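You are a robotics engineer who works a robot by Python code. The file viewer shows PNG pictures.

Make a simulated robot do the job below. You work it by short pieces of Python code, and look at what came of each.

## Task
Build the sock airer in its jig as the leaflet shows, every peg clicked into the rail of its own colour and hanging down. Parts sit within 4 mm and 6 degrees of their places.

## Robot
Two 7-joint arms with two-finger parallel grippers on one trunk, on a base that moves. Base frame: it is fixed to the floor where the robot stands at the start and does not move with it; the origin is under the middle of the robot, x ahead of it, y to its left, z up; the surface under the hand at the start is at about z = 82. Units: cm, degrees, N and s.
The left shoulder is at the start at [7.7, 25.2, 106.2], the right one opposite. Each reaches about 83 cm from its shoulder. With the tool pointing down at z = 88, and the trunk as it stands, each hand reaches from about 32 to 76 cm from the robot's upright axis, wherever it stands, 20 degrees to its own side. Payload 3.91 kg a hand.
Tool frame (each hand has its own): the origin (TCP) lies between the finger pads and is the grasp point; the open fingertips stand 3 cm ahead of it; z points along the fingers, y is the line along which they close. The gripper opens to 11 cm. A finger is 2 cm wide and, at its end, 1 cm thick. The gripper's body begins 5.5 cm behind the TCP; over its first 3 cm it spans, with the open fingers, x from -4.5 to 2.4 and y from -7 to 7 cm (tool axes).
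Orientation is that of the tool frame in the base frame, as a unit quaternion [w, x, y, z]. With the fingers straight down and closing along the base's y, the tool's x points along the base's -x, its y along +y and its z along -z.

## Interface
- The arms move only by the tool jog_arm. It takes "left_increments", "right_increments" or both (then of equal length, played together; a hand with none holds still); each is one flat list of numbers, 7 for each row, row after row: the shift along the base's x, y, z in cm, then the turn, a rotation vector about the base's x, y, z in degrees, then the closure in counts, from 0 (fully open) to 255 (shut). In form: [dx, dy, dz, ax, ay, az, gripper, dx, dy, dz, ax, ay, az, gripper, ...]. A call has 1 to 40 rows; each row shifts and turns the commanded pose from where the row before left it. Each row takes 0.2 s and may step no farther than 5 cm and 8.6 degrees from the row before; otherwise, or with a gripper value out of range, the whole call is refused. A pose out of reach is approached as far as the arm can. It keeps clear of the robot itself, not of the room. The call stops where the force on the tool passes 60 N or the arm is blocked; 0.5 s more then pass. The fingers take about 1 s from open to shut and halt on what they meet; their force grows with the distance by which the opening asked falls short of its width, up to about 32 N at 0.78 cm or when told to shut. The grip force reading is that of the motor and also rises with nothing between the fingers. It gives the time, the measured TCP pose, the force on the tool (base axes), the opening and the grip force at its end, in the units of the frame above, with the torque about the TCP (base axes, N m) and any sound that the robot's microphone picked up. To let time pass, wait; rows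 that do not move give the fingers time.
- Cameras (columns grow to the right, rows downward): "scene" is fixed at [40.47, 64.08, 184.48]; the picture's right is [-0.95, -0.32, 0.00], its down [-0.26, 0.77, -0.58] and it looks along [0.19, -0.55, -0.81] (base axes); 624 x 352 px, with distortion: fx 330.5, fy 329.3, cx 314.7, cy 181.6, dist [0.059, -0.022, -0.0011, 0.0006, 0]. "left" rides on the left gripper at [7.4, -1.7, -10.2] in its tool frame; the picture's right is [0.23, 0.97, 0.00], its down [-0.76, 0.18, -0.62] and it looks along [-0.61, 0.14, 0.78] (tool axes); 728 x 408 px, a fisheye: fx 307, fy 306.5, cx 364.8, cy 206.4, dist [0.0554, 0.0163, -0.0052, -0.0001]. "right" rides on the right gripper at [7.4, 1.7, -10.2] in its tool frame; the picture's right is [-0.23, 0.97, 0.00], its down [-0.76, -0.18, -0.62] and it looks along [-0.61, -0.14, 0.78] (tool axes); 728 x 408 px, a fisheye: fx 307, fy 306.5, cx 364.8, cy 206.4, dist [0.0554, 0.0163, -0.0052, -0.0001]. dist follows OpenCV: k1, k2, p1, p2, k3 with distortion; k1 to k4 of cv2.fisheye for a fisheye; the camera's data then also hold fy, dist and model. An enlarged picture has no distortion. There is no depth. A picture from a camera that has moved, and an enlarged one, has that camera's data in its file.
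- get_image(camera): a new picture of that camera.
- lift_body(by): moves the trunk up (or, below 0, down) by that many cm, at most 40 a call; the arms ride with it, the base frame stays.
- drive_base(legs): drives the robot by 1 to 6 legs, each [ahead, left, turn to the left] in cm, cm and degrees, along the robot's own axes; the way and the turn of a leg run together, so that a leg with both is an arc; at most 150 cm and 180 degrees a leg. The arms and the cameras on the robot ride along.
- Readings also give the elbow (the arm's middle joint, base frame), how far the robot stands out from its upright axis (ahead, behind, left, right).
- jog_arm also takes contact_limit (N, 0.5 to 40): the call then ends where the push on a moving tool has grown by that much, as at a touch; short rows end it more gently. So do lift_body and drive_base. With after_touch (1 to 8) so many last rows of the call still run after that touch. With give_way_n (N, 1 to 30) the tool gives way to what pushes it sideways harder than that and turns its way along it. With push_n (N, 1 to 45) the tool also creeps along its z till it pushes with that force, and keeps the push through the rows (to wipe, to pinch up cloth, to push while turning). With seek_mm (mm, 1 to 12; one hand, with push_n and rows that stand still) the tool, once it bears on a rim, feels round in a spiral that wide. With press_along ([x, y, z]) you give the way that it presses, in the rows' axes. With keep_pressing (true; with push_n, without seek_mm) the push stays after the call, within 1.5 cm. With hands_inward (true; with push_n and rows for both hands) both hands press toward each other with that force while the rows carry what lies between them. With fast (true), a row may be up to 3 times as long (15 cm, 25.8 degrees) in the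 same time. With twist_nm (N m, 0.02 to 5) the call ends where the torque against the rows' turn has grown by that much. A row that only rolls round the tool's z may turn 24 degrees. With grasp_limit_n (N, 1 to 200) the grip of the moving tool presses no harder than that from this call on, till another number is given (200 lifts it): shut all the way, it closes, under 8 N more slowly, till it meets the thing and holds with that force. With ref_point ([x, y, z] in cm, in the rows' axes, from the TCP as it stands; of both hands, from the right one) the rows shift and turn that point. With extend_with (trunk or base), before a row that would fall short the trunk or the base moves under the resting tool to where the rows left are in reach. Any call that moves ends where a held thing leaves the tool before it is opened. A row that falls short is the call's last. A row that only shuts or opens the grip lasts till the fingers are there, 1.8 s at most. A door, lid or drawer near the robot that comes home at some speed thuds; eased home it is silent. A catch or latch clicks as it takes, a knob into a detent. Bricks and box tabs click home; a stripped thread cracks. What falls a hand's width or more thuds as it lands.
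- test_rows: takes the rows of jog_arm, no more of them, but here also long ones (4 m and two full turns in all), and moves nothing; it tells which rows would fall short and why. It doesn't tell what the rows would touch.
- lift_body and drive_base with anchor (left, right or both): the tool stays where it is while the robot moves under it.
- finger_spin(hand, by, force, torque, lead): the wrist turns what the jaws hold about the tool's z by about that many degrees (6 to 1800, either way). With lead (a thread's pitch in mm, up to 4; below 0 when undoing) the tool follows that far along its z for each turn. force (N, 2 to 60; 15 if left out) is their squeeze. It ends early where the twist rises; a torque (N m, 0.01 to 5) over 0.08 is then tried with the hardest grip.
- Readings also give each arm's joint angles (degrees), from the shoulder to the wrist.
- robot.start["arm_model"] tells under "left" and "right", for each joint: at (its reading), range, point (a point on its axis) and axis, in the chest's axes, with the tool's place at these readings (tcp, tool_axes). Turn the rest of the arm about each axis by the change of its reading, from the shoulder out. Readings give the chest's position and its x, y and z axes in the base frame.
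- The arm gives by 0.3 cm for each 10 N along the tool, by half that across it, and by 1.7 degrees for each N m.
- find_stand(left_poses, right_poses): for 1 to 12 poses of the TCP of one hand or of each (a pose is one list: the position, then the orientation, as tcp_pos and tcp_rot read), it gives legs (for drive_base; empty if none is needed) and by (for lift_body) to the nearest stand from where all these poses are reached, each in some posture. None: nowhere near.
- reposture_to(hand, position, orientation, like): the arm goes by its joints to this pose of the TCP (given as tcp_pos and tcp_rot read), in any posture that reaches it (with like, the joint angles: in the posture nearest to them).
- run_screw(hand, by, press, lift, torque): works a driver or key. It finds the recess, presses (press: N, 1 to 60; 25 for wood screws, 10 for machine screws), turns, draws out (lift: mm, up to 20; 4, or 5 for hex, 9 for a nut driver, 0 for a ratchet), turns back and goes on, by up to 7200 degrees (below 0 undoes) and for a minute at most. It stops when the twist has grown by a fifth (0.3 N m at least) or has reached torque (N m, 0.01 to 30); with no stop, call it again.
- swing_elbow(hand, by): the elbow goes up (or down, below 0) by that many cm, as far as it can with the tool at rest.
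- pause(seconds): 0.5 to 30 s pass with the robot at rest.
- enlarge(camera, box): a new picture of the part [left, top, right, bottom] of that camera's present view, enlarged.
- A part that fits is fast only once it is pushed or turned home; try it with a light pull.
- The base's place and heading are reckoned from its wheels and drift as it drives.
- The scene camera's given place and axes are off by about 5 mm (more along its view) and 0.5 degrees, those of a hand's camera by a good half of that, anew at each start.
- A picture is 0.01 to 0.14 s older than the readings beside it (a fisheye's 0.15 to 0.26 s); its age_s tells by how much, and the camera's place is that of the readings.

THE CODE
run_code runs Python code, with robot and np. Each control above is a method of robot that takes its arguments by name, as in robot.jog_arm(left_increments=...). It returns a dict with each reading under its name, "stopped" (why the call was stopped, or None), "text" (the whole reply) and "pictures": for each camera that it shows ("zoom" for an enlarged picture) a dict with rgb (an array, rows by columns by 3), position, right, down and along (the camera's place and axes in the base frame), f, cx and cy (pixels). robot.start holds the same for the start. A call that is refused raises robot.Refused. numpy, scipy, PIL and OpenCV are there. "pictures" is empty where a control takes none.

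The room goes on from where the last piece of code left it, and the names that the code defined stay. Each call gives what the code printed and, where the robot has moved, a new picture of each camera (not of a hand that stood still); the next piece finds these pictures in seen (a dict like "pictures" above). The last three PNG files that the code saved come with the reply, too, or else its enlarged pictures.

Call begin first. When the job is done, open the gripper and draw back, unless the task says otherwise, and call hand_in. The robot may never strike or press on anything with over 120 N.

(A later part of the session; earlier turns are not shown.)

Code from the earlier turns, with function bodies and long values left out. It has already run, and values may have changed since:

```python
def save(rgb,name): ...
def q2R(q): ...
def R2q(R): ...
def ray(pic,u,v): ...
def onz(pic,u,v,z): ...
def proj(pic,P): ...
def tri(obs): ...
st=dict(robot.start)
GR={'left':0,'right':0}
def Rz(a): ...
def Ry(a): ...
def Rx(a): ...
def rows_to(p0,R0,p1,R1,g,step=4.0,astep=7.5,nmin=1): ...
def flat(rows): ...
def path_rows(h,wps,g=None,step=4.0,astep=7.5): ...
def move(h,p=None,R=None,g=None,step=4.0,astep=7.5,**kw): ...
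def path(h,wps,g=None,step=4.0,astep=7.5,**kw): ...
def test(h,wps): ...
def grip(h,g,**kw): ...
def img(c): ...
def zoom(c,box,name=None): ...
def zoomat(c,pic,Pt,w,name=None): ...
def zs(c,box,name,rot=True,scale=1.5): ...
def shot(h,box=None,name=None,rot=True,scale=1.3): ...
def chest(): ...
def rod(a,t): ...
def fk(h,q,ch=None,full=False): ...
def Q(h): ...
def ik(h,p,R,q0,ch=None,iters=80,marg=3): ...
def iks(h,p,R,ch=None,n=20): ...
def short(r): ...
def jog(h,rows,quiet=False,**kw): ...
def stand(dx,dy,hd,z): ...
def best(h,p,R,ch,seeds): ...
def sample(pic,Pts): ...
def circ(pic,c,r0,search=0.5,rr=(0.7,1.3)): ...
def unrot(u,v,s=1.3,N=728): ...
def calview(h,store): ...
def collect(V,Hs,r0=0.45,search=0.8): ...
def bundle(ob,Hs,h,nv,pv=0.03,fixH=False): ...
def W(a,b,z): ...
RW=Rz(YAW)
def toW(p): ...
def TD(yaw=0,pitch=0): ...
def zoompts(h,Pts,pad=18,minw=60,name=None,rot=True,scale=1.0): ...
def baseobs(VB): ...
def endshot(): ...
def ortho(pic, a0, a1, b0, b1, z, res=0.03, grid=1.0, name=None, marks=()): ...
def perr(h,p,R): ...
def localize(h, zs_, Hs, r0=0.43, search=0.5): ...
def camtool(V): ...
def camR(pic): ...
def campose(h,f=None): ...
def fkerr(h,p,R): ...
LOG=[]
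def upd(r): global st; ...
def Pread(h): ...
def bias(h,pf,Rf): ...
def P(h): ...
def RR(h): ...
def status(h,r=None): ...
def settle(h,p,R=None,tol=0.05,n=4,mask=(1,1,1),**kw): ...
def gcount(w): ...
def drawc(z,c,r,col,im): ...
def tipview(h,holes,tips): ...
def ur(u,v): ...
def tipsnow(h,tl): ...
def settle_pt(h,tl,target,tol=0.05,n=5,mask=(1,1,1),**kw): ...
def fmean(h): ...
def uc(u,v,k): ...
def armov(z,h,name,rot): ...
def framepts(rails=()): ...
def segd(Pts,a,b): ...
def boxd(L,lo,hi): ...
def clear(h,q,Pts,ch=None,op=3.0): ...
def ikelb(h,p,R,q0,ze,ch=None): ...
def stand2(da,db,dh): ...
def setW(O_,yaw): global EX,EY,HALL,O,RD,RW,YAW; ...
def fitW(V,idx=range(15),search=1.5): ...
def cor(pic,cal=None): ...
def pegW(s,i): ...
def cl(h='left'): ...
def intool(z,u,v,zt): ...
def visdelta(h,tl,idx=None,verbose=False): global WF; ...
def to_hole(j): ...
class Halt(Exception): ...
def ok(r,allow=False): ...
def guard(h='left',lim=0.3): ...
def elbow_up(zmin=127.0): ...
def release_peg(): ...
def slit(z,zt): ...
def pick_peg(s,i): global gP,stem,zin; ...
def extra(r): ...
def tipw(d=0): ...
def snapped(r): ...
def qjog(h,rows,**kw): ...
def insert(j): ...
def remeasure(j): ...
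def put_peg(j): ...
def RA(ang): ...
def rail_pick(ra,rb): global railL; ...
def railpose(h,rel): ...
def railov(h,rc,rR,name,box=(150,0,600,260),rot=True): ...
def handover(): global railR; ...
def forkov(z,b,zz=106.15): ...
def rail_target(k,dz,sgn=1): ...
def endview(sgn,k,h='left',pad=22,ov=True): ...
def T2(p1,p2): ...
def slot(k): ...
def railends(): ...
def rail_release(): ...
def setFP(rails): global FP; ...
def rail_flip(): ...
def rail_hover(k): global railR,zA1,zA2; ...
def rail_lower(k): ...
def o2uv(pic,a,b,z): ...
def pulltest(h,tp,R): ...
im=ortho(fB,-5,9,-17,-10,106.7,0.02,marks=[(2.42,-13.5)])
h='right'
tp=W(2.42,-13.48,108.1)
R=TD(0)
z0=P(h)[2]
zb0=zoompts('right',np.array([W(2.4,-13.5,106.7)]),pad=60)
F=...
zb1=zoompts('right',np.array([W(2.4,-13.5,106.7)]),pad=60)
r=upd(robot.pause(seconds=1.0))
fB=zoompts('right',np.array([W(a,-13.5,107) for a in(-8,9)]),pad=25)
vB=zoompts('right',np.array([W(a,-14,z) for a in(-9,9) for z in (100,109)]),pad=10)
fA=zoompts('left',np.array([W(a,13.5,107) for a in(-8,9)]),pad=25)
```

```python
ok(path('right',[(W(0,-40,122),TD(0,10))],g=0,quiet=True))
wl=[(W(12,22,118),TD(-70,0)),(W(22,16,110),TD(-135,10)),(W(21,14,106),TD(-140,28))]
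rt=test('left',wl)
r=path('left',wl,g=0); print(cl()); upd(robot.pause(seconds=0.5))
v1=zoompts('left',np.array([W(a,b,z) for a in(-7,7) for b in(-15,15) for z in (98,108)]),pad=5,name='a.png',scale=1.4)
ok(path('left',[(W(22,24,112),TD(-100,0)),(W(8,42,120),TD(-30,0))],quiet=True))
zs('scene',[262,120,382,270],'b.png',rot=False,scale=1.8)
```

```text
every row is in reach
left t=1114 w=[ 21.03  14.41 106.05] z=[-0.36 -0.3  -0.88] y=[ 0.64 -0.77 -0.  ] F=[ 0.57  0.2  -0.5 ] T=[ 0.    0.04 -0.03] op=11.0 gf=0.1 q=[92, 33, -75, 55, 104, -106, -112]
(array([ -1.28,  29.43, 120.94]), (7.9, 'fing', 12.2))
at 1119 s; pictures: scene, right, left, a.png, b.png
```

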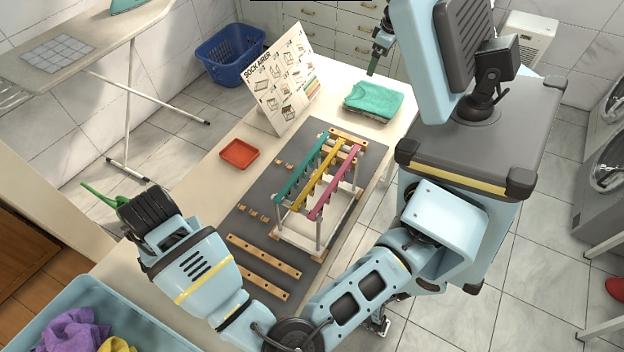

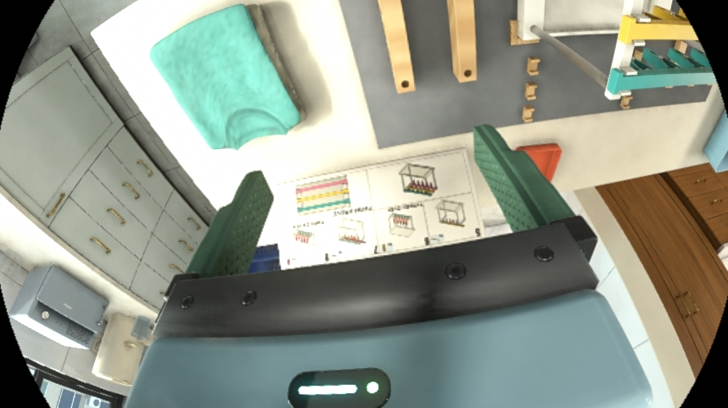

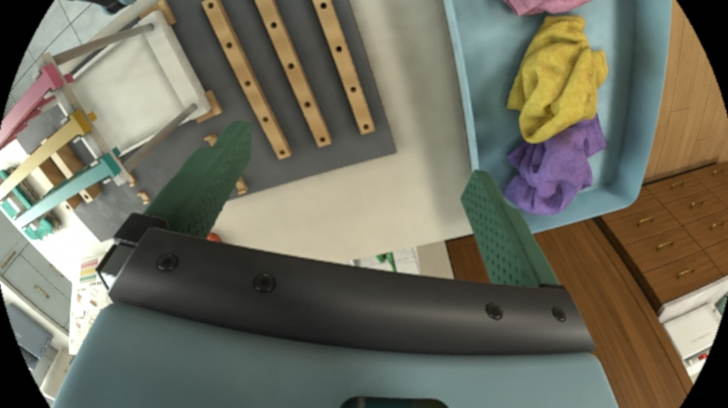

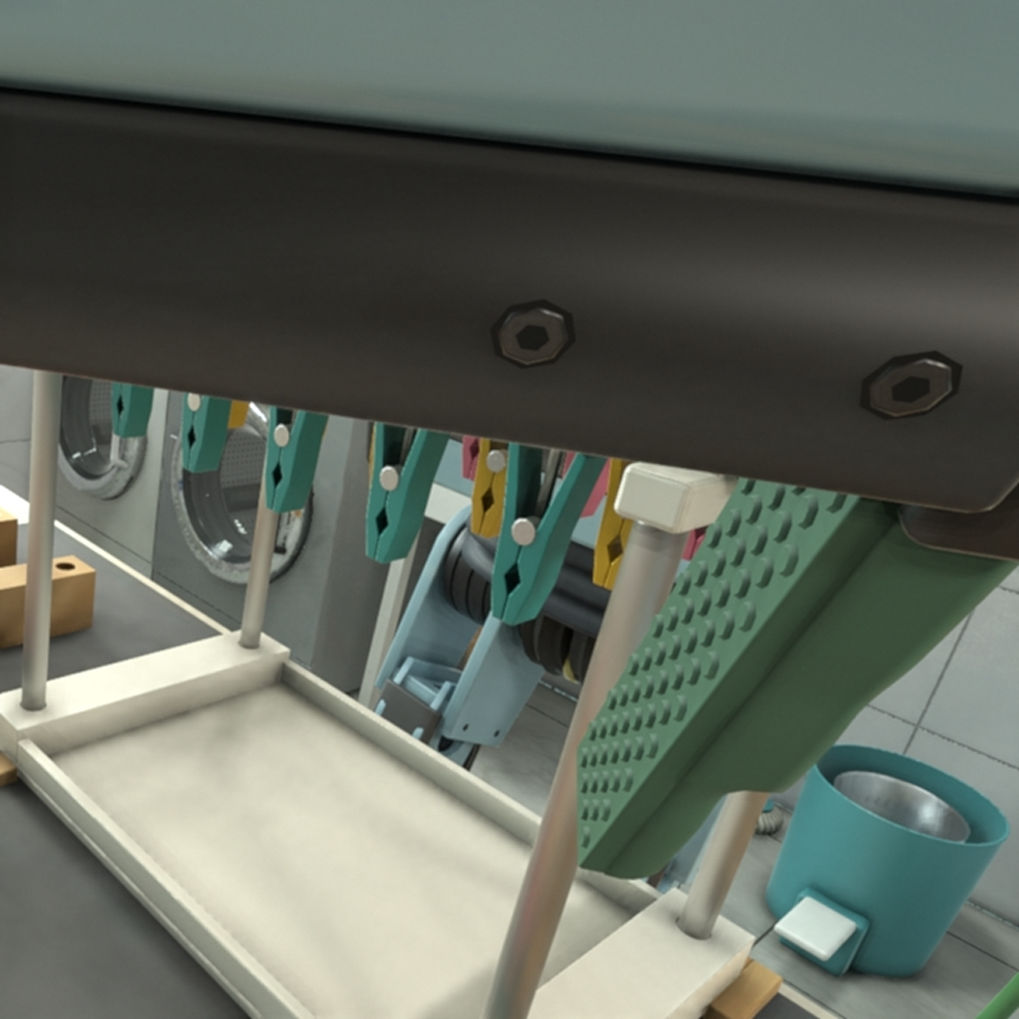

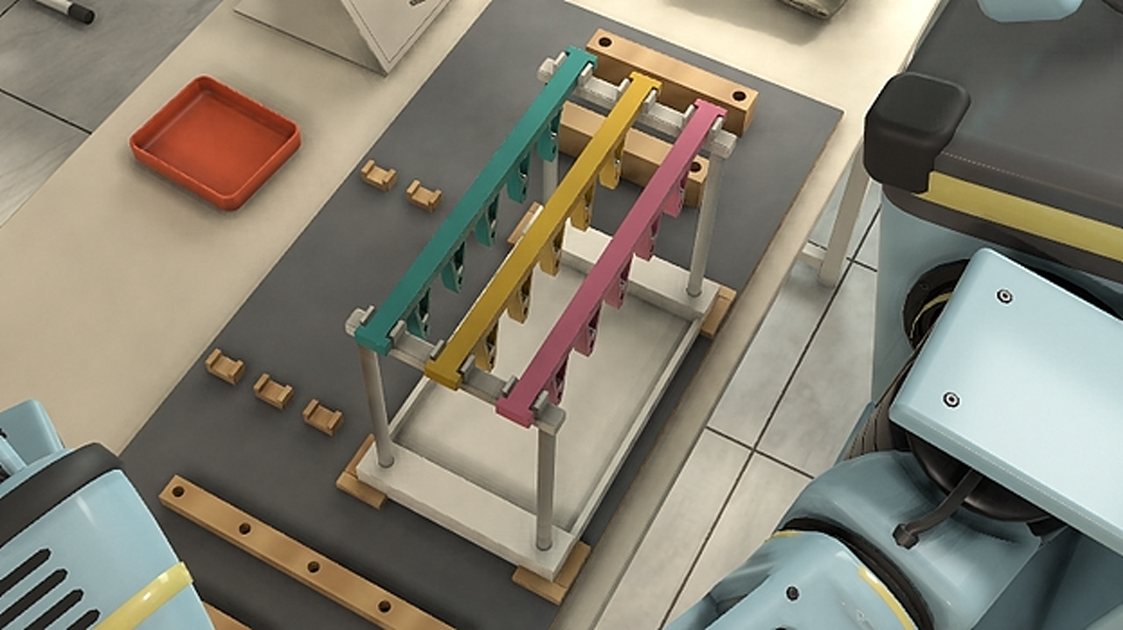

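```python
print('last sound:',st.get('heard'))
r=upd(robot.pause(seconds=2.0)); extra(r); status('left'); status('right')
L=[l for l in LOG if l[0]=='right' and abs(toW(l[2])[2]-108.05)<0.4 and abs(toW(l[2])[1]+13.5)<0.5]
for l in L[-4:]: print(toW(l[2]),RW.T@l[7])
# rail spacing seen in the top views gives the height of the rail tops (true spacing 5.5 cm)
for n,z,b in (('left',fA,12.0),('right',fB,-12.2)):
    A=np.arange(-8,8,0.01); im=sample(cor(z),np.array([W(a,b,107.9) for a in A])); R_,G_,B_=im.T
    pink=A[(R_>G_+35)&(B_>G_-5)&(A<-4)]; teal=A[(G_>R_+35)&(A>3)]; yel=A[(R_>B_+70)&(G_>B_+50)&(np.abs(A)<0.7)]
    print(n,'far edges',pink.max(),yel.max(),teal.max(),'camera',toW(cor(z)['position']))
save(np.zeros((8,8,3)),'a.png')
```

```text
last sound: snap
left t=1121 w=[  7.98  42.12 120.04] z=[ 0. -0. -1.] y=[ 0.5   0.86 -0.  ] F=[ 0.01 -0.61 -0.5 ] T=[-0.05  0.   -0.01] op=11.0 gf=0.0 q=[108, 77, -73, 90, 92, -113, -15]
right t=1121 w=[  0.2  -39.7  121.95] z=[ 0.17  0.   -0.99] y=[-0.  1.  0.] F=[ 0.17 -0.38  0.4 ] T=[ 0.01  0.   -0.01] op=10.99 gf=0.1 q=[119, 64, -79, 125, -76, 102, -120]
[  2.49 -13.5  108.14] [ 0.12 -0.08  0.2 ]
[  2.33 -13.46 108.06] [ 0.62 -0.6   0.5 ]
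[  2.37 -13.45 107.96] [-0.29 -0.66  0.  ]
[  2.24 -13.53 108.03] [ 0.58 -0.4   0.  ]
left far edges -4.950000000000065 0.47999999999981924 5.9099999999997035 camera [ -8.46  11.21 127.22]
right far edges -5.080000000000062 0.32999999999982244 5.739999999999707 camera [ -9.02 -11.49 127.65]
at 1121 s; pictures: scene, a.png
```

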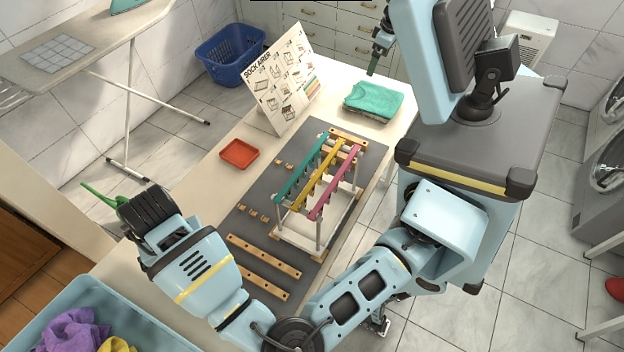

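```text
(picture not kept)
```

Request:
hand_in()

```text
Handed in.
```

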